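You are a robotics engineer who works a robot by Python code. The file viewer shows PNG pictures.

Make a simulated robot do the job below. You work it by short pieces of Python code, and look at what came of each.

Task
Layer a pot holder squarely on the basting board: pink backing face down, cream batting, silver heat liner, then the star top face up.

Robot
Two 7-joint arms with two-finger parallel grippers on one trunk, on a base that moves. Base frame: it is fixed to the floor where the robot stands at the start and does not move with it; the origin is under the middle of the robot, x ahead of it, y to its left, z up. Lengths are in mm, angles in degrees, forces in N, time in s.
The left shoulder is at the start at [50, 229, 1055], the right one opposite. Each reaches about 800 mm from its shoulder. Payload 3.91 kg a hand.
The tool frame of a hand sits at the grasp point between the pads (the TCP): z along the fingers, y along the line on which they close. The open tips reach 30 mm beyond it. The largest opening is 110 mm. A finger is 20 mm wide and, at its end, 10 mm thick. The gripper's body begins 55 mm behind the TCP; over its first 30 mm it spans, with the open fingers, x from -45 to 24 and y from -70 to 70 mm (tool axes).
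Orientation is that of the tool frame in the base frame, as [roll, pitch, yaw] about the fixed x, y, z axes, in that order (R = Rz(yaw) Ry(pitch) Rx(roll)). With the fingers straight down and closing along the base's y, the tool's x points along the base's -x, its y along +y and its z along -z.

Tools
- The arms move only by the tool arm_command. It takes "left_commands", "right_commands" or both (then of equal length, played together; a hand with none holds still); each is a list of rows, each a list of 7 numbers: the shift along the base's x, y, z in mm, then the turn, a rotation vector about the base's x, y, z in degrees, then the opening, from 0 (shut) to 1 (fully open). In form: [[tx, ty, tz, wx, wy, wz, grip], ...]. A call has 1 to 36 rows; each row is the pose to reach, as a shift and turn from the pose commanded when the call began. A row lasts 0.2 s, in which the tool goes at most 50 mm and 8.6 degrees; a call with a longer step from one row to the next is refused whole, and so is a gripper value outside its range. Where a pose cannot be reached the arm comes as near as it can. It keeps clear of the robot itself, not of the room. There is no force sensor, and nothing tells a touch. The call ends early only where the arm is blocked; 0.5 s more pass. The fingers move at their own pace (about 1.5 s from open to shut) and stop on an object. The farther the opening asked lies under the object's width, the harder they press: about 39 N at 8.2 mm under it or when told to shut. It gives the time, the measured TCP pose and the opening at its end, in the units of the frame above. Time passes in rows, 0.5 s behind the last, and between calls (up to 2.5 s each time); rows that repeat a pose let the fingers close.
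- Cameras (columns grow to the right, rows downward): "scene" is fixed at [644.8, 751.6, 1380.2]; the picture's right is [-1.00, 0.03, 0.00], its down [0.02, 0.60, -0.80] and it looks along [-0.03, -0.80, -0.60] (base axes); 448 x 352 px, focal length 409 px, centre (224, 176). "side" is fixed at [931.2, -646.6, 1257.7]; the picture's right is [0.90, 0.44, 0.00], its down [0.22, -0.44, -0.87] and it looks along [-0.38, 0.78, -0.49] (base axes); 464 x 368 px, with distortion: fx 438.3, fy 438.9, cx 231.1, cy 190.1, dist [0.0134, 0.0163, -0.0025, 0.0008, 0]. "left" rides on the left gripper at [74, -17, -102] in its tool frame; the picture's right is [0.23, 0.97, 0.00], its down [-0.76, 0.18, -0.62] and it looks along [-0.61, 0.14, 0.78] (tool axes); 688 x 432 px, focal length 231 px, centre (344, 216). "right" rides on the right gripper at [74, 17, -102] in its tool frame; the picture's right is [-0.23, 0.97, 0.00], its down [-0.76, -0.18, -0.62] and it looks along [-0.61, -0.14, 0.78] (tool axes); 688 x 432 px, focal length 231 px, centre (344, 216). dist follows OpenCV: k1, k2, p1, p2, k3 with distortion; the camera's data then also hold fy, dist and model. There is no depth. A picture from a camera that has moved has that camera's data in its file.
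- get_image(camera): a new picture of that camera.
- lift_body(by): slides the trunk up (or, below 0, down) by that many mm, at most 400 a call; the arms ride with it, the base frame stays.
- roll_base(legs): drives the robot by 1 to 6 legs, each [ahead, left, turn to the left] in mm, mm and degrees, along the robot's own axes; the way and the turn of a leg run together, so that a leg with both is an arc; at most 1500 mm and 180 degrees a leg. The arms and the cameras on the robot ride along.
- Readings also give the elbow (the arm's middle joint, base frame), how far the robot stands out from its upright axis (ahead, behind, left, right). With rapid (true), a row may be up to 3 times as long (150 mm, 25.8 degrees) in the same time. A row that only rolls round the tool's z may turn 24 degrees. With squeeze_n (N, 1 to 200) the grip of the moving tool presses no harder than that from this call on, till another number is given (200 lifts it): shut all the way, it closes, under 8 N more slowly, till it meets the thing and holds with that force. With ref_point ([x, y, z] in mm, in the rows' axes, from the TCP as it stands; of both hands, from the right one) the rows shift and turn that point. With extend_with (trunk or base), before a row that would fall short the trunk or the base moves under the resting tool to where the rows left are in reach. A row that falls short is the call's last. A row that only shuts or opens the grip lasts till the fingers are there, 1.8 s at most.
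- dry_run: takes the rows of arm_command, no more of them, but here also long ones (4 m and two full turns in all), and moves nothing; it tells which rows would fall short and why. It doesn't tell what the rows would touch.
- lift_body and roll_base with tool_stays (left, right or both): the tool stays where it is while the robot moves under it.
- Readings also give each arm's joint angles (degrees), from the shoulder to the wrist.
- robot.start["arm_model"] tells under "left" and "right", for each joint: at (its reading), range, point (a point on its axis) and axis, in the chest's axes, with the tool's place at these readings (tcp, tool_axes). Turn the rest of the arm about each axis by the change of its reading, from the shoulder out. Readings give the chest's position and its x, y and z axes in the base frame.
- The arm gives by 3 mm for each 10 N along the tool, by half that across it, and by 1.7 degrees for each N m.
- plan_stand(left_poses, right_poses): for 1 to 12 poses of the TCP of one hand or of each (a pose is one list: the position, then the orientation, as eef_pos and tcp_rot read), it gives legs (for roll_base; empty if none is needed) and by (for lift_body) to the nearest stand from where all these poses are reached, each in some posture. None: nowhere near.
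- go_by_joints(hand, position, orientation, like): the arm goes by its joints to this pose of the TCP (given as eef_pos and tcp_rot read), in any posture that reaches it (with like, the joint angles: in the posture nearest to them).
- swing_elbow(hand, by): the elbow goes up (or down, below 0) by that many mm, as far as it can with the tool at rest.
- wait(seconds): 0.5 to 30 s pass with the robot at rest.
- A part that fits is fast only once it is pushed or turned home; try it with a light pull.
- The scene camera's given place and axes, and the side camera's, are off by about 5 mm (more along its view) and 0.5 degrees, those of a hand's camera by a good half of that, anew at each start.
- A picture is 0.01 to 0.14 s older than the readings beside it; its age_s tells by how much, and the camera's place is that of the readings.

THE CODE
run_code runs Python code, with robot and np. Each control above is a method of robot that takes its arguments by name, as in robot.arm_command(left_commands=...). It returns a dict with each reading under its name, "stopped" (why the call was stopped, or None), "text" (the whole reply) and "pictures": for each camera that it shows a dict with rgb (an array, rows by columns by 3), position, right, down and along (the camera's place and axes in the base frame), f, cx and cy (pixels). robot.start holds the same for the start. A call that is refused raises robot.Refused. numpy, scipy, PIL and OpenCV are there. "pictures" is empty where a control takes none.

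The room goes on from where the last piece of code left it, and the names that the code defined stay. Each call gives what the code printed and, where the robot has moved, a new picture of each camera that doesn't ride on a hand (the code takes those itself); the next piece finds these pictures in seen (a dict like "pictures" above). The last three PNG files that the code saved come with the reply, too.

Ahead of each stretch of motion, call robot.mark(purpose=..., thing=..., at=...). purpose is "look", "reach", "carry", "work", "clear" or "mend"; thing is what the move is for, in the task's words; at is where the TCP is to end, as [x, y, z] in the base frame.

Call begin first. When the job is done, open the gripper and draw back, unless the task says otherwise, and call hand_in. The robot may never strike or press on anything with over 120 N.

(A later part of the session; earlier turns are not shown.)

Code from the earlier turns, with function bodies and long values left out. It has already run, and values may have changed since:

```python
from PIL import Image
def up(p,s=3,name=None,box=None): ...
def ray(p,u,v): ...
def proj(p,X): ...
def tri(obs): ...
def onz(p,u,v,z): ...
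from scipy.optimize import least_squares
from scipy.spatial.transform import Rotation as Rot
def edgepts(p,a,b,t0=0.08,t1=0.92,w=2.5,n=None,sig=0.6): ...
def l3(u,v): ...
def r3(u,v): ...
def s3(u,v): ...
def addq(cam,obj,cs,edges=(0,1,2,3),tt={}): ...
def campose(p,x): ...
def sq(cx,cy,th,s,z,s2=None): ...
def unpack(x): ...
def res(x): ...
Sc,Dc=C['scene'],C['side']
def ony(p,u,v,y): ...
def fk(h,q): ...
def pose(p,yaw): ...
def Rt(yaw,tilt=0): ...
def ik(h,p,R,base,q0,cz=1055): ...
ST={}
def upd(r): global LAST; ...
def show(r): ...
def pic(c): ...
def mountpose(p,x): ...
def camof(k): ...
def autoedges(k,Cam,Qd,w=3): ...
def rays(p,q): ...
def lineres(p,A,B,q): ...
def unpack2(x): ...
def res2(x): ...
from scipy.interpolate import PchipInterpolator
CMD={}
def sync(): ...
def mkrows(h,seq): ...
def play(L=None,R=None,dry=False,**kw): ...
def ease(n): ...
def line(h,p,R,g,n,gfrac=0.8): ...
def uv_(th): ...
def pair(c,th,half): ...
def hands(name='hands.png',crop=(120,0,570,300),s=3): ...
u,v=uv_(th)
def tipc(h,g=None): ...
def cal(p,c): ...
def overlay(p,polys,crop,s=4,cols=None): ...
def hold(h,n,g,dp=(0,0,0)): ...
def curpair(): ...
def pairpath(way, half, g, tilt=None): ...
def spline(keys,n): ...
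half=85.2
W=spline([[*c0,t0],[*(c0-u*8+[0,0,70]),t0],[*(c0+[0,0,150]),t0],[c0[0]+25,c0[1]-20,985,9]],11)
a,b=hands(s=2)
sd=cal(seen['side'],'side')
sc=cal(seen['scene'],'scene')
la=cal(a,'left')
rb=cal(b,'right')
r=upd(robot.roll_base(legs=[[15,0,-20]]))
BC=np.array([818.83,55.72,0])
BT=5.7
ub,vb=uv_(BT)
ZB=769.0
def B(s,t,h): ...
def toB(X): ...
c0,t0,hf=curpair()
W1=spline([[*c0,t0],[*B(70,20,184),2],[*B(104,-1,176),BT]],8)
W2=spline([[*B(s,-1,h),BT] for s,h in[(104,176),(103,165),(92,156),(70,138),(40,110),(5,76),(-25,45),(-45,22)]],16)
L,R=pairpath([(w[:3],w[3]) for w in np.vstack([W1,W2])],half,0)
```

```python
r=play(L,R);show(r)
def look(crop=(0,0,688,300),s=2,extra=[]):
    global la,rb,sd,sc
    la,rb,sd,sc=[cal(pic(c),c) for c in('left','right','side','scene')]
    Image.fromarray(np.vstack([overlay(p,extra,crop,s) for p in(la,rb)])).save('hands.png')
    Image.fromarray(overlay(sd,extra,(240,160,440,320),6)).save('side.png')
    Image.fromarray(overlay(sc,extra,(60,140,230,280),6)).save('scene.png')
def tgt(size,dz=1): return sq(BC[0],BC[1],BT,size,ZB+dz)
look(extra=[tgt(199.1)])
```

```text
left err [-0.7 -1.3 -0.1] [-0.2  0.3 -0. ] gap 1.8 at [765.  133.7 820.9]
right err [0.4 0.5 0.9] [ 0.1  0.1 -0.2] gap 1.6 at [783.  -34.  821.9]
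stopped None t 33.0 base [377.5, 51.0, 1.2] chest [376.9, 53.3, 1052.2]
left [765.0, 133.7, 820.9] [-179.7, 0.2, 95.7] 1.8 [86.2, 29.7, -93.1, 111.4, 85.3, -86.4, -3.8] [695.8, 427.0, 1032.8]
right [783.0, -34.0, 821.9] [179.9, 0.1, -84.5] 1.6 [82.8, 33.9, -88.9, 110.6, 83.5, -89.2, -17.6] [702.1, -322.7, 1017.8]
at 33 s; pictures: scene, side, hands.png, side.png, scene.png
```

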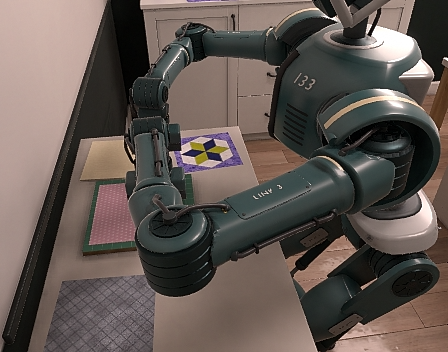

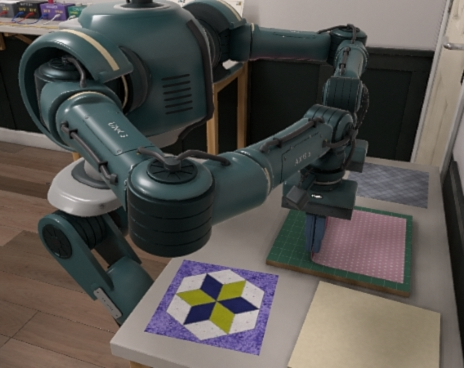

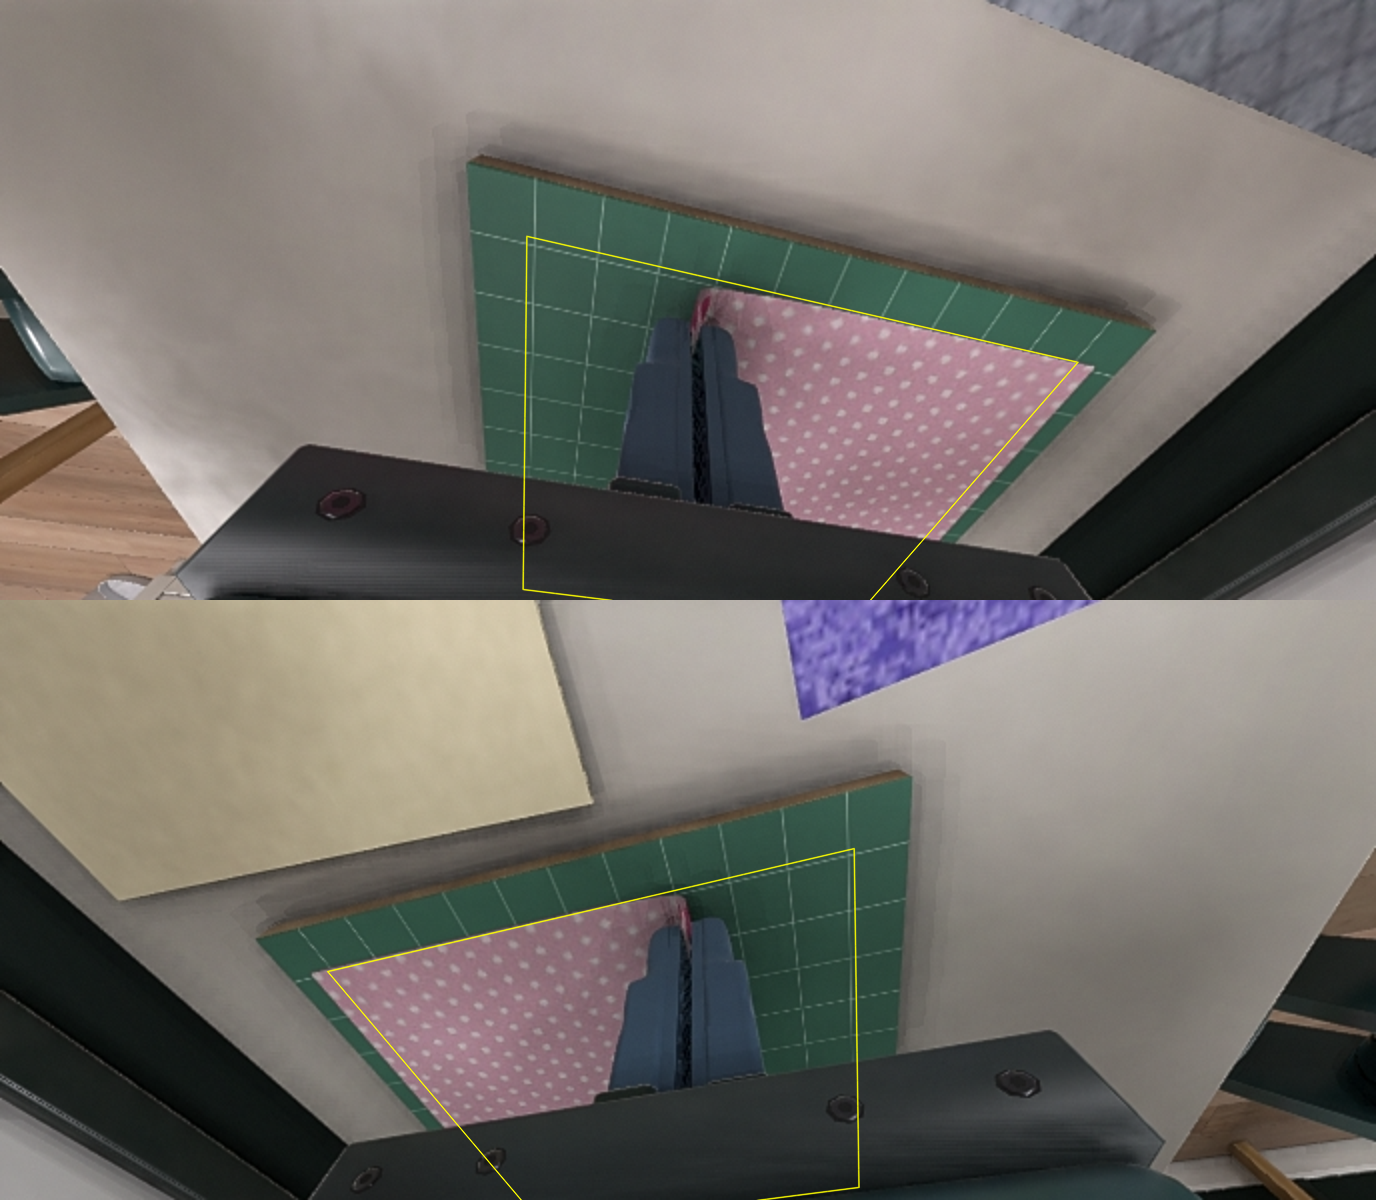

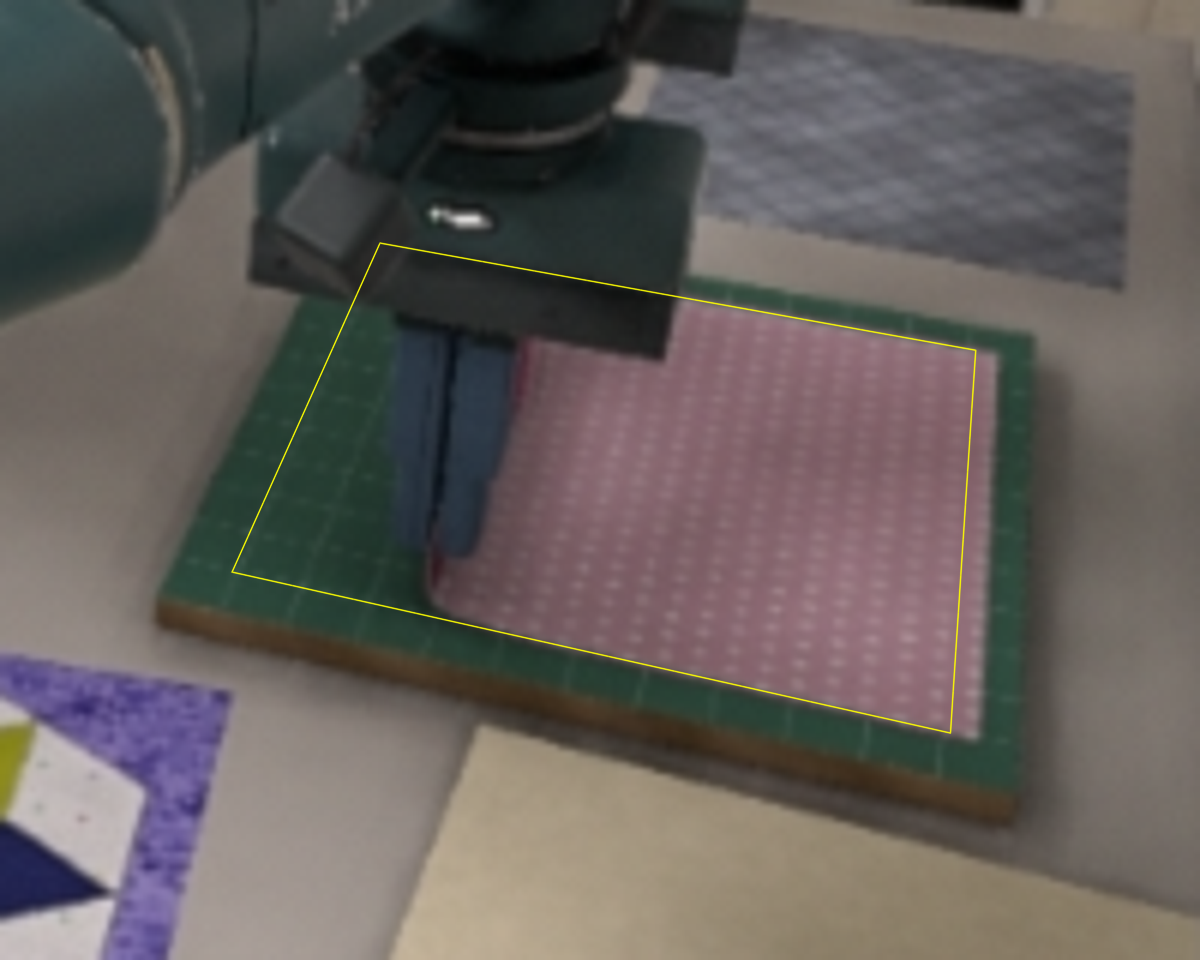

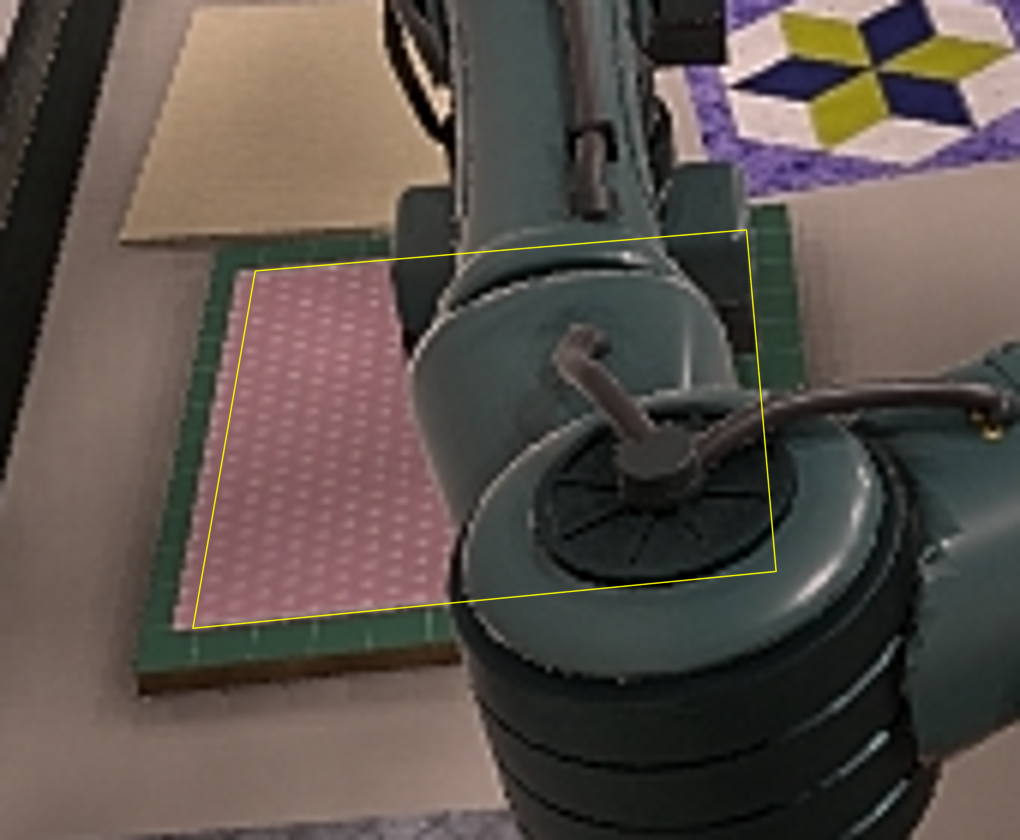

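```python
W=spline([[*B(s,t,h),BT] for s,t,h in[(-45,-1,22),(-56,-.7,13),(-63,-.5,7)]],4)
L,R=pairpath([(w[:3],w[3]) for w in W],half,0)
r=play(L,R)
look(extra=[tgt(199.1)])
```

```text
left err [ 0.9 -1.2  1.3] [-0.2  0.3 -0. ] gap 1.8 at [748.6 132.5 807.3]
right err [1.2 0.1 1.4] [ 0.1  0.  -0.2] gap 1.6 at [765.9 -35.7 807.4]
at 34 s; pictures: scene, side, hands.png, side.png, scene.png
```

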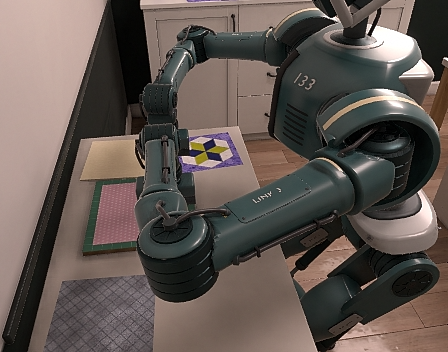

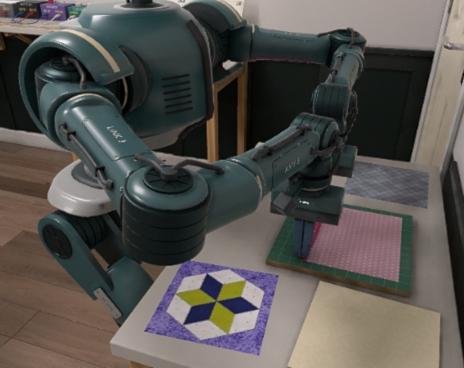

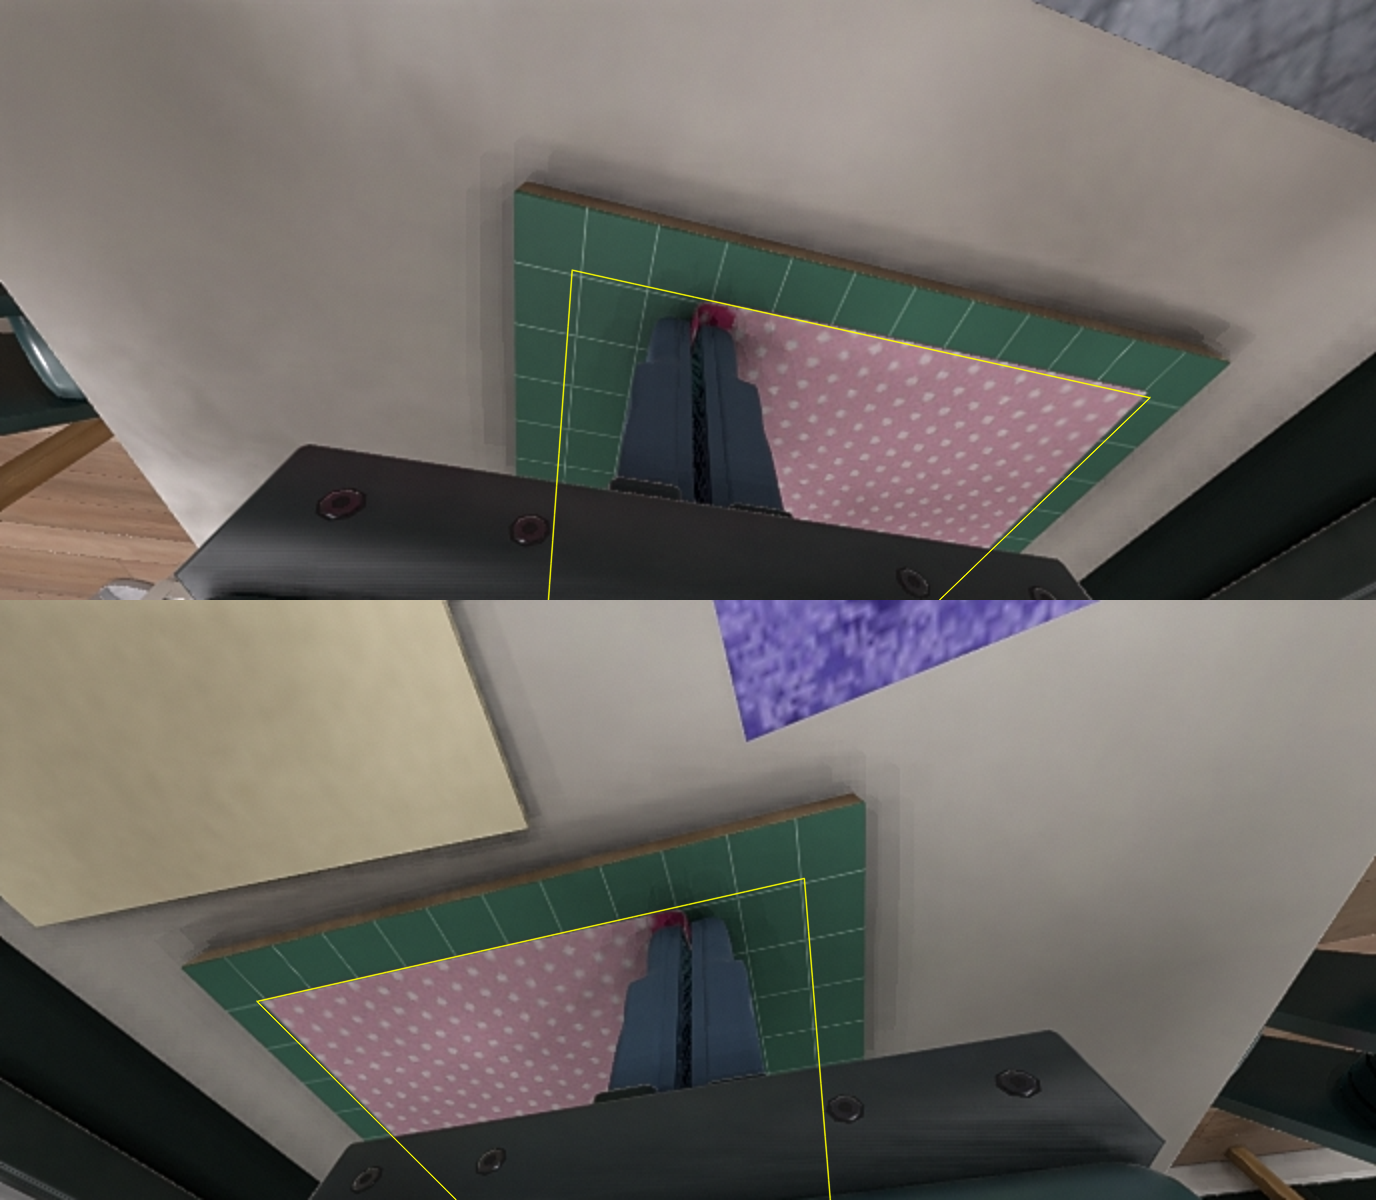

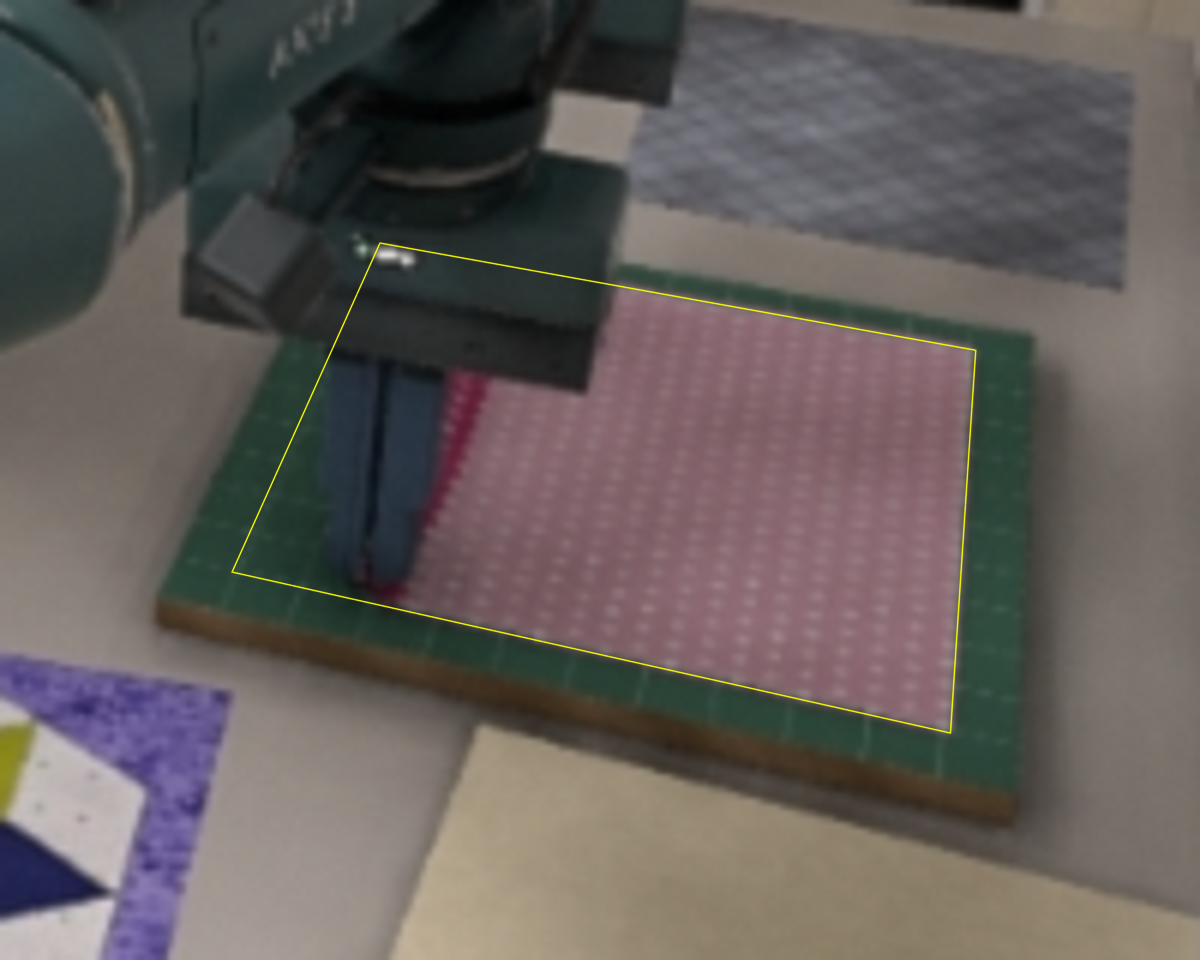

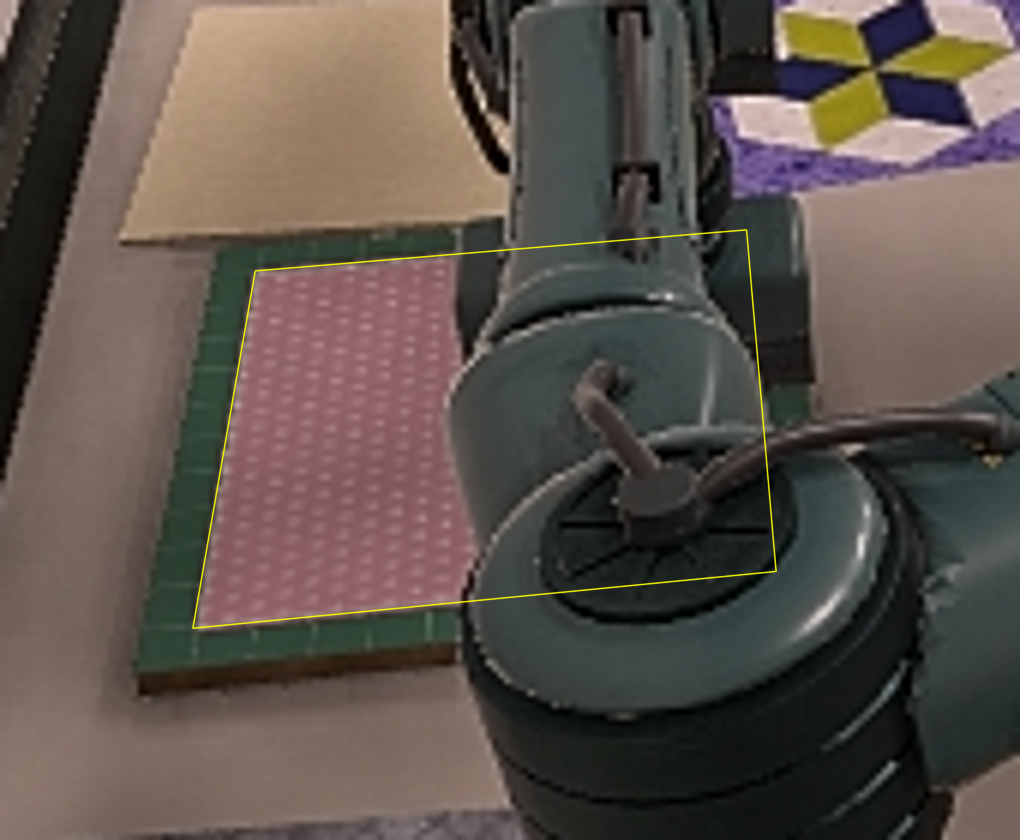

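```python
robot.mark(purpose='clear',thing='pink backing',at=[float(a) for a in B(-63,0,7)])
r=play(hold('left',4,46/110),hold('right',4,46/110))
look(crop=(230,100,470,250),s=4,extra=[tgt(199.1)])
```

```text
left err [ 0.8 -1.1  1.3] [-0.2  0.3 -0. ] gap 45.9 at [748.5 132.6 807.3]
right err [1.2 0.1 1.4] [ 0.1  0.  -0.2] gap 45.9 at [765.9 -35.7 807.4]
at 40 s; pictures: scene, side, hands.png, side.png, scene.png
```

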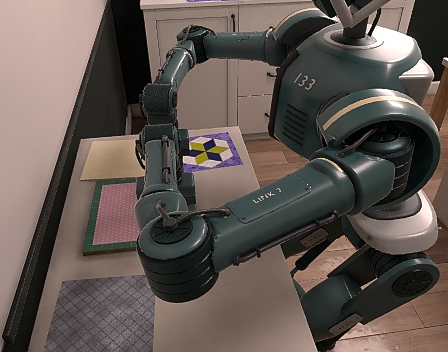

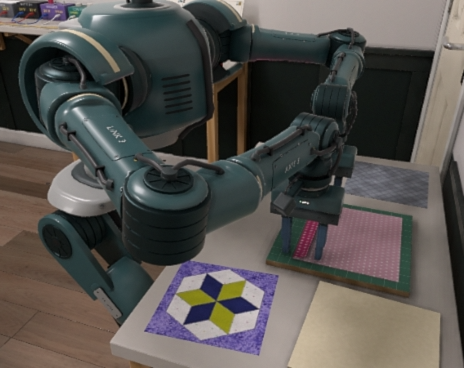

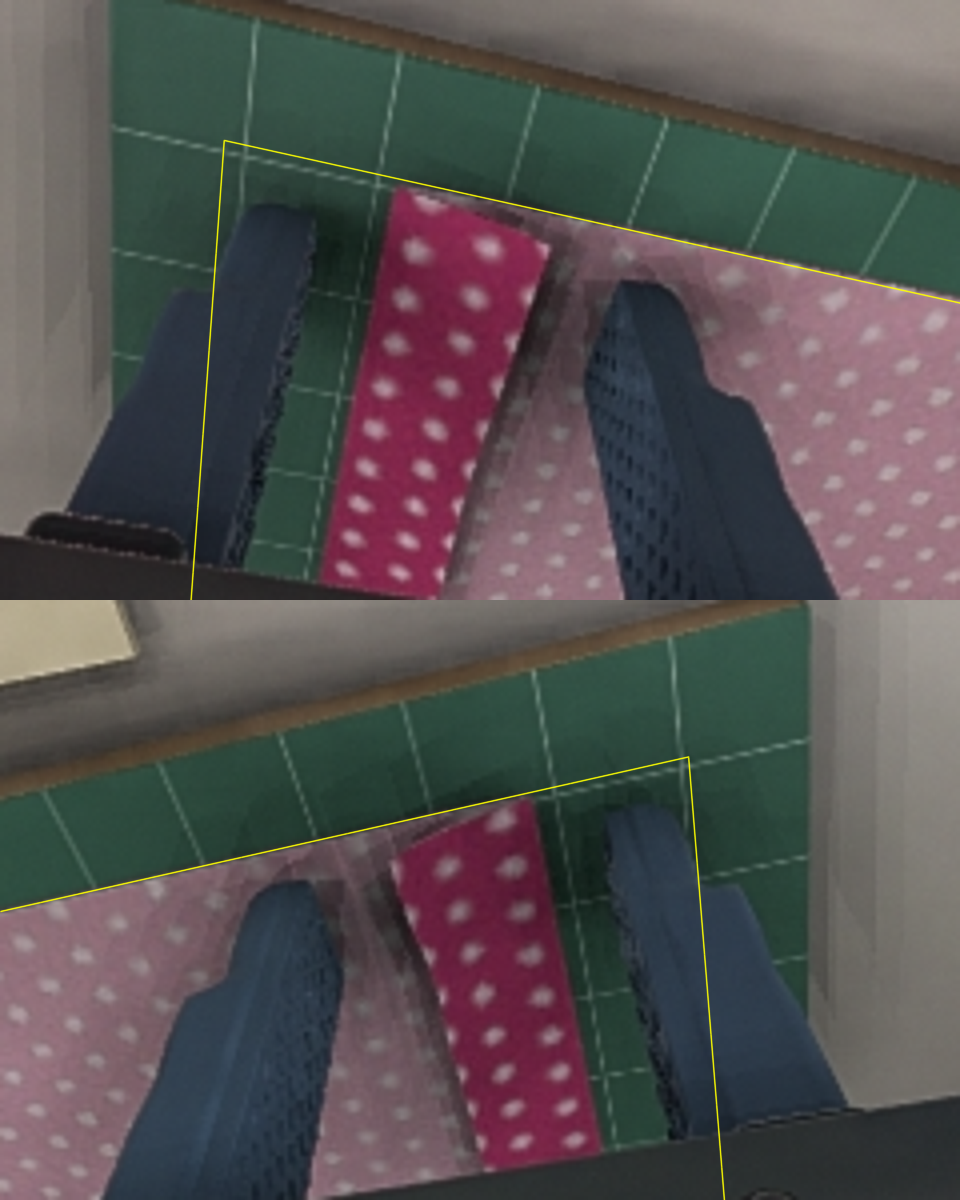

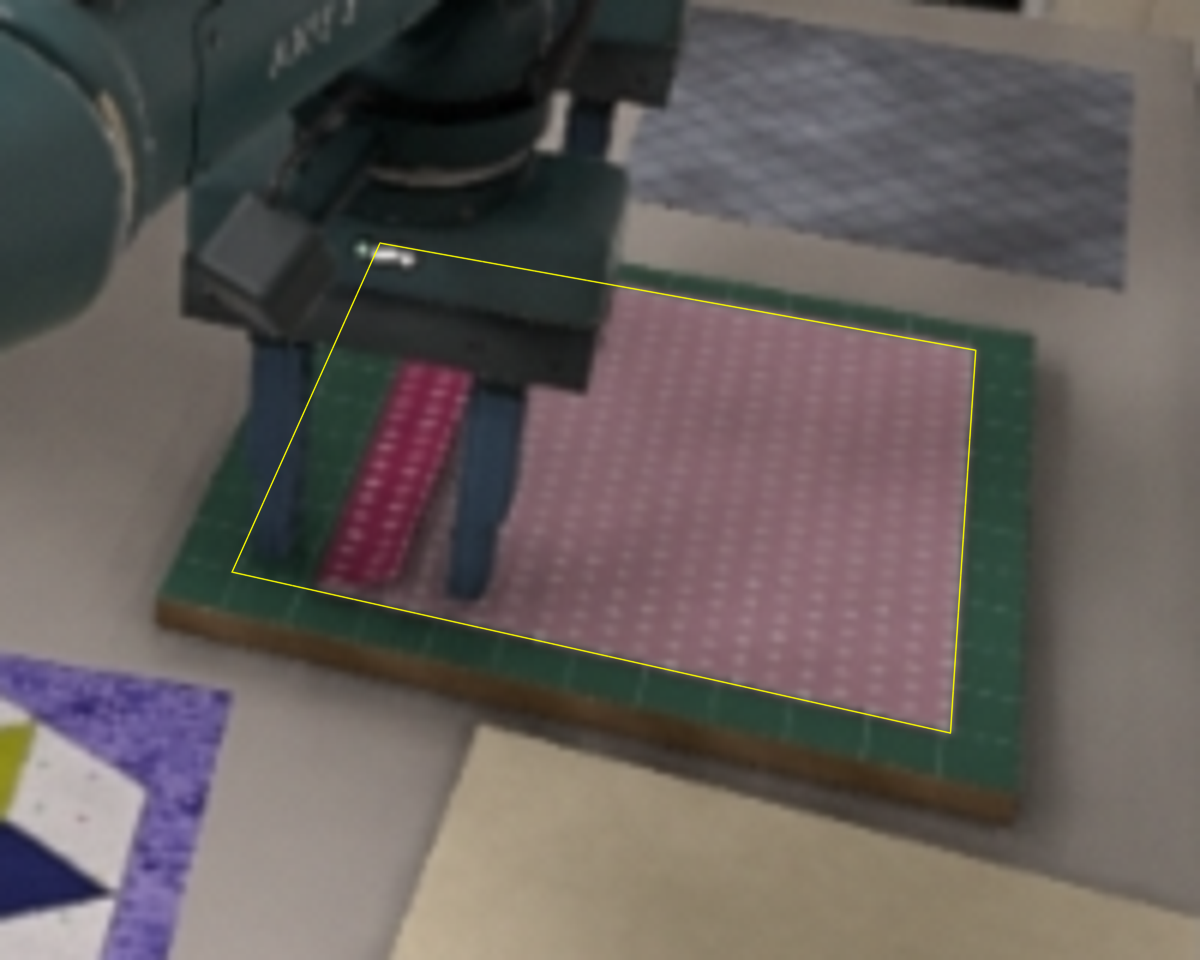

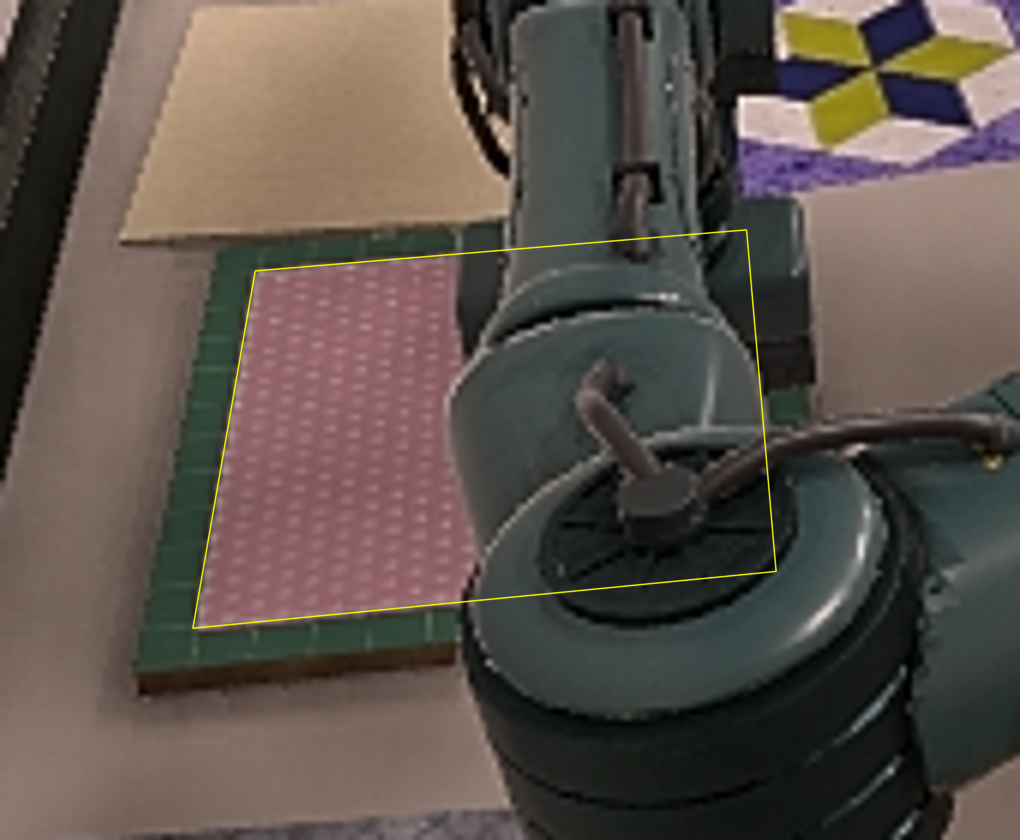

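```python
def ont(p,u,v,t):
    o,d=ray(p,u,v);k=(t-(o-BC)@vb)/(d@vb);return toB(o+k*d).round(1)
print('L edge',ont(la,230+549/4,100+246/4,99.7),'L fold',ont(la,230+398/4,100+188/4,99.7))
print('R edge',ont(rb,230+392/4,100+263/4,-99.4),'R fold',ont(rb,230+531/4,100+199/4,-99.4))
print('R edge tri',toB(tri([(rb,230+392/4,100+263/4),(sd,240+397/6,160+584/6)])[0]),'R fold',toB(tri([(rb,230+531/4,100+199/4),(sd,240+318/6,160+584/6)])[0]))
up(sd,16,'a.png',(275,225,335,270))
for h in ST: print(h,[toB(q.mean(0)).round(1) for q in tipc(h)])
```

```text
L edge [-52.   99.7  13.2] L fold [-74.   99.7   4.6]
R edge [-53.5 -99.4  14.7] R fold [-75.1 -99.4   3.1]
R edge tri [-52.03 -95.76   6.95] R fold [-74.61 -99.31   3.29]
left [array([-34.6,  83.4,   8.2]), array([-90.5,  83.4,   8.4])]
right [array([-89.7, -85.6,   8.4]), array([-33.8, -85.8,   8.4])]
at 40 s; pictures: a.png
```

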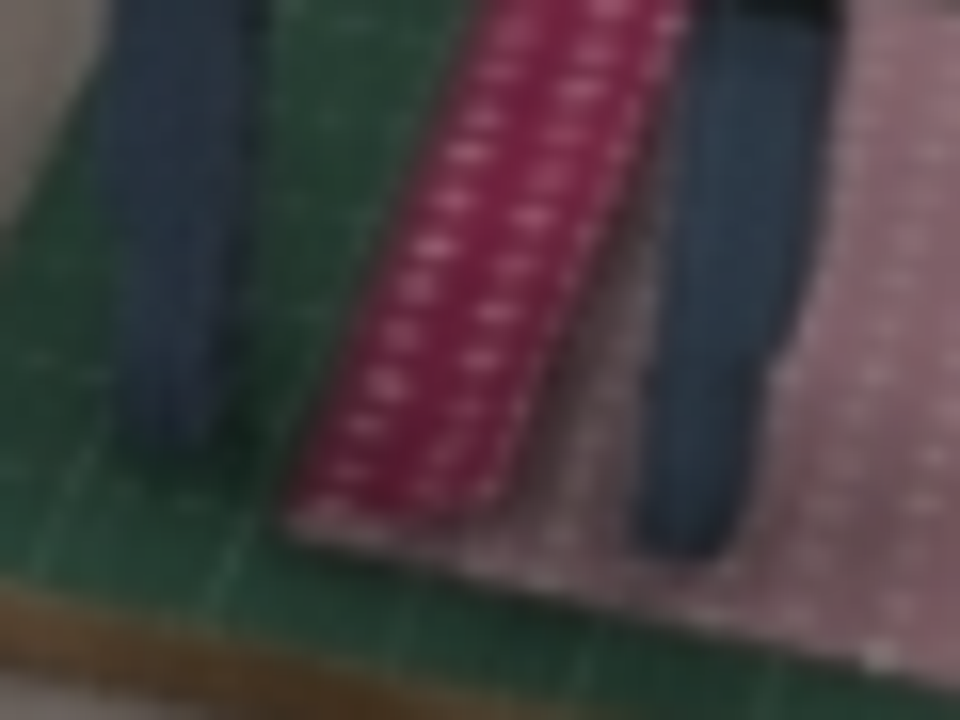

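```python
pts=[(-43,3.6),(-49,3.2),(-52.5,4),(-55.5,8),(-59,12),(-65,15),(-75,17),(-88,18),(-100,24),(-106,40)]
L,R=pairpath([(B(s-23-1,0,h),BT) for s,h in pts],half,46/110)
robot.mark(purpose='work',thing='pink backing',at=[float(a) for a in B(-130,0,40)])
r=play(L,R)
look(extra=[tgt(199.1)])
```

```text
left err [-0.2 -1.8  0.3] [-0.2  0.2 -0. ] gap 45.9 at [680.8 125.8 839.3]
right err [ 1.9 -0.   0. ] [ 0.1 -0.1 -0.1] gap 45.9 at [699.8 -42.  839. ]
at 43 s; pictures: scene, side, hands.png, side.png, scene.png
```

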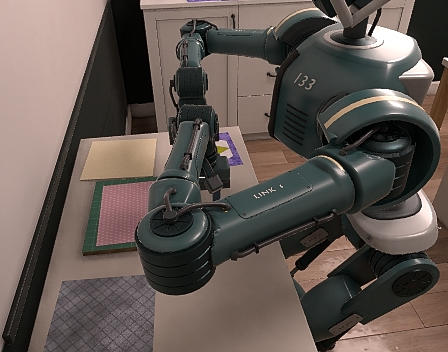

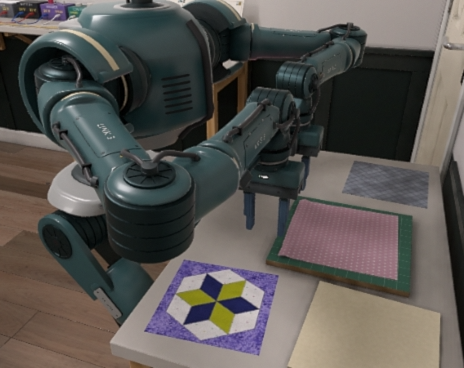

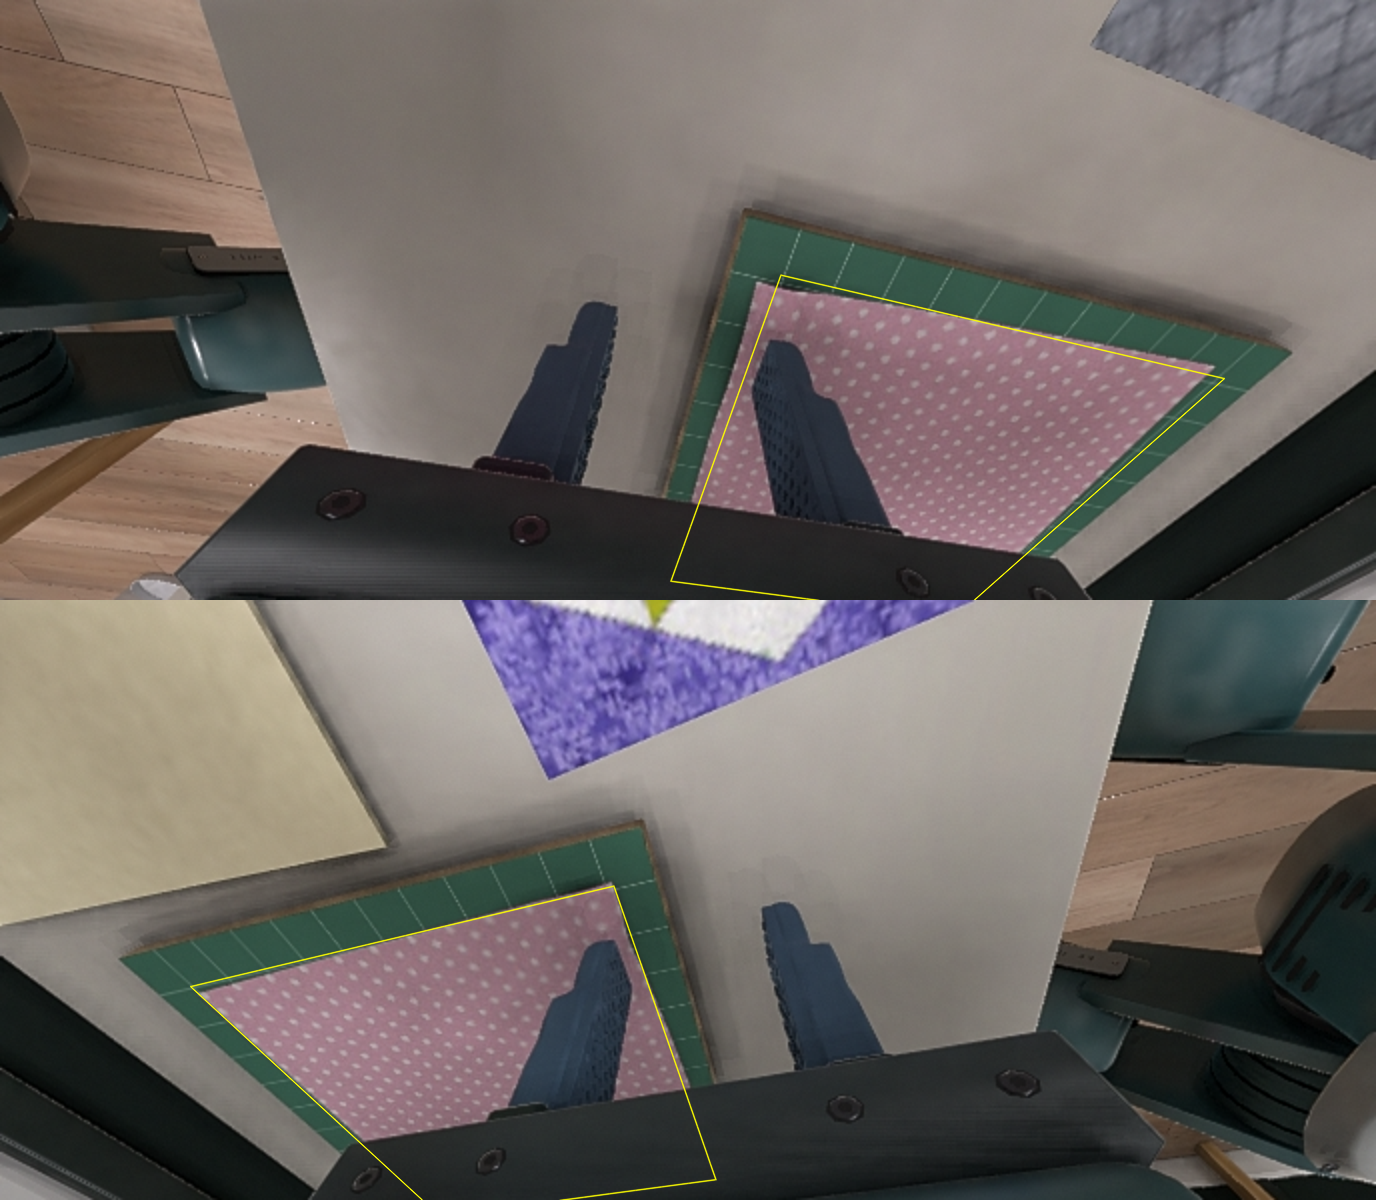

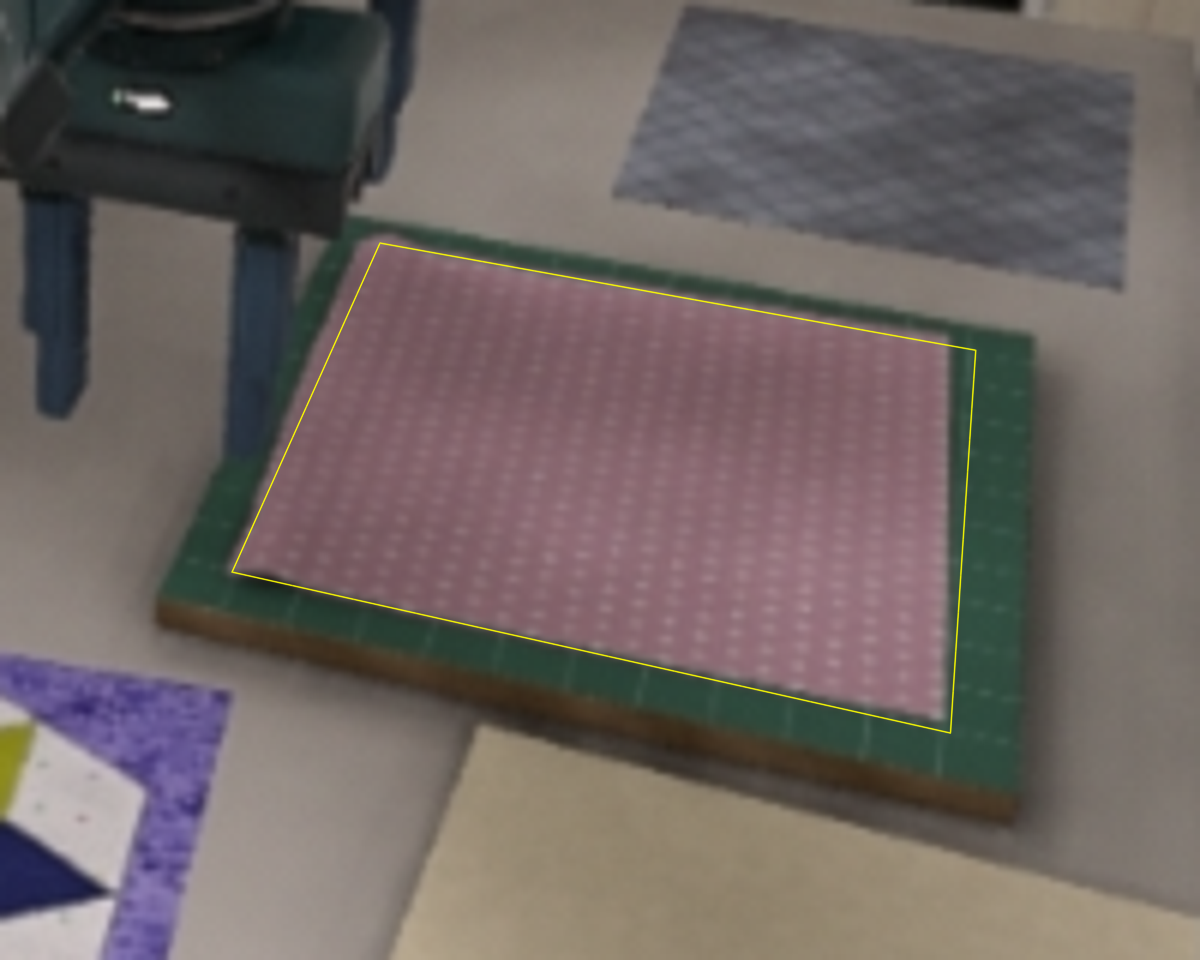

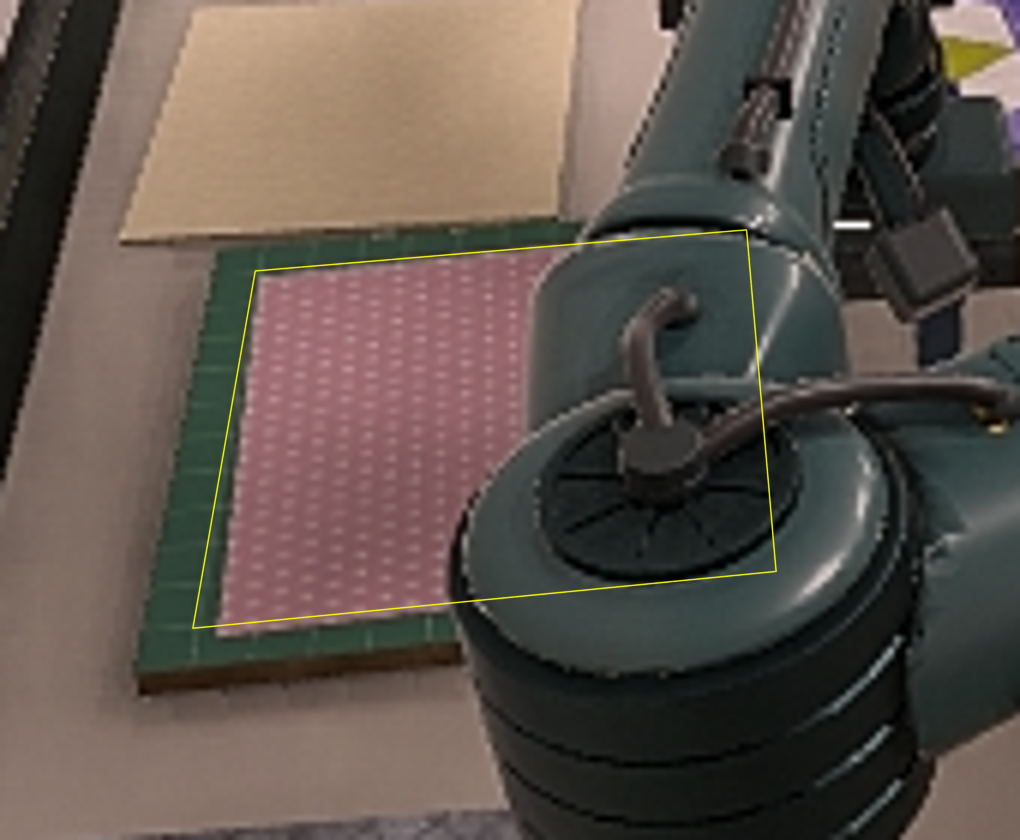

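```python
def fitlayer(size,z,guess,camsd,w=3,masks=True):
    g=np.array(guess,float)
    for ww in(w+2,w-1):
        q=sq(*(BC+ub*g[0]+vb*g[1])[:2],BT+g[2],size,z);Es=[]
        for k,cm in camsd.items(): Es+=[(cm,)+e[1:] for e in autoedges(k,cm,{'x':q},ww)]
        def f(g):
            q=sq(*(BC+ub*g[0]+vb*g[1])[:2],BT+g[2],size,z)
            return np.concatenate([lineres(cm,q[i],q[(i+1)%4],p)/.4 for cm,o,i,p in Es])
        g=least_squares(f,g,loss='cauchy').x
    return g,sq(*(BC+ub*g[0]+vb*g[1])[:2],BT+g[2],size,z)
g,qp=fitlayer(199.1,ZB+.7,(-5,2,2.2),{'side':sd,'l':la,'r':rb});print(g,[toB(a).round(1) for a in qp])
print('nl',toB(tri([(la,757/2,283/2),(sd,240+361/6,160+235/6)])[0]),'nr',toB(tri([(rb,612/2,283/2),(sd,240+231/6,160+570/6)])[0]))
print('fl',toB(tri([(la,1214/2,367/2),(sd,240+950/6,160+337/6),(sc,60+216/6,140+637/6)])[0]),'fr',toB(tri([(rb,200/2,394/2),(sd,240+945/6,160+719/6),(sc,60+258/6,140+279/6)])[0]))
Image.fromarray(np.vstack([overlay(la,[qp],(340,110,500,210),7),overlay(rb,[qp],(200,110,360,210),7)])).save('o.png')
Image.fromarray(overlay(sd,[],(260,190,420,295),8)).save('a.png')
```

```text
[-4.77  0.74  1.9 ] [array([-101. , -102.1,    0.7]), array([ 98. , -95.5,   0.7]), array([ 91.4, 103.5,   0.7]), array([-107.6,   96.9,    0.7])]
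nl [-106.97   96.27    4.59] nr [ -99.64 -101.47    3.12]
fl [ 91.08 103.87   0.85] fr [ 98.1  -94.88   1.15]
at 43 s; pictures: o.png, a.png
```

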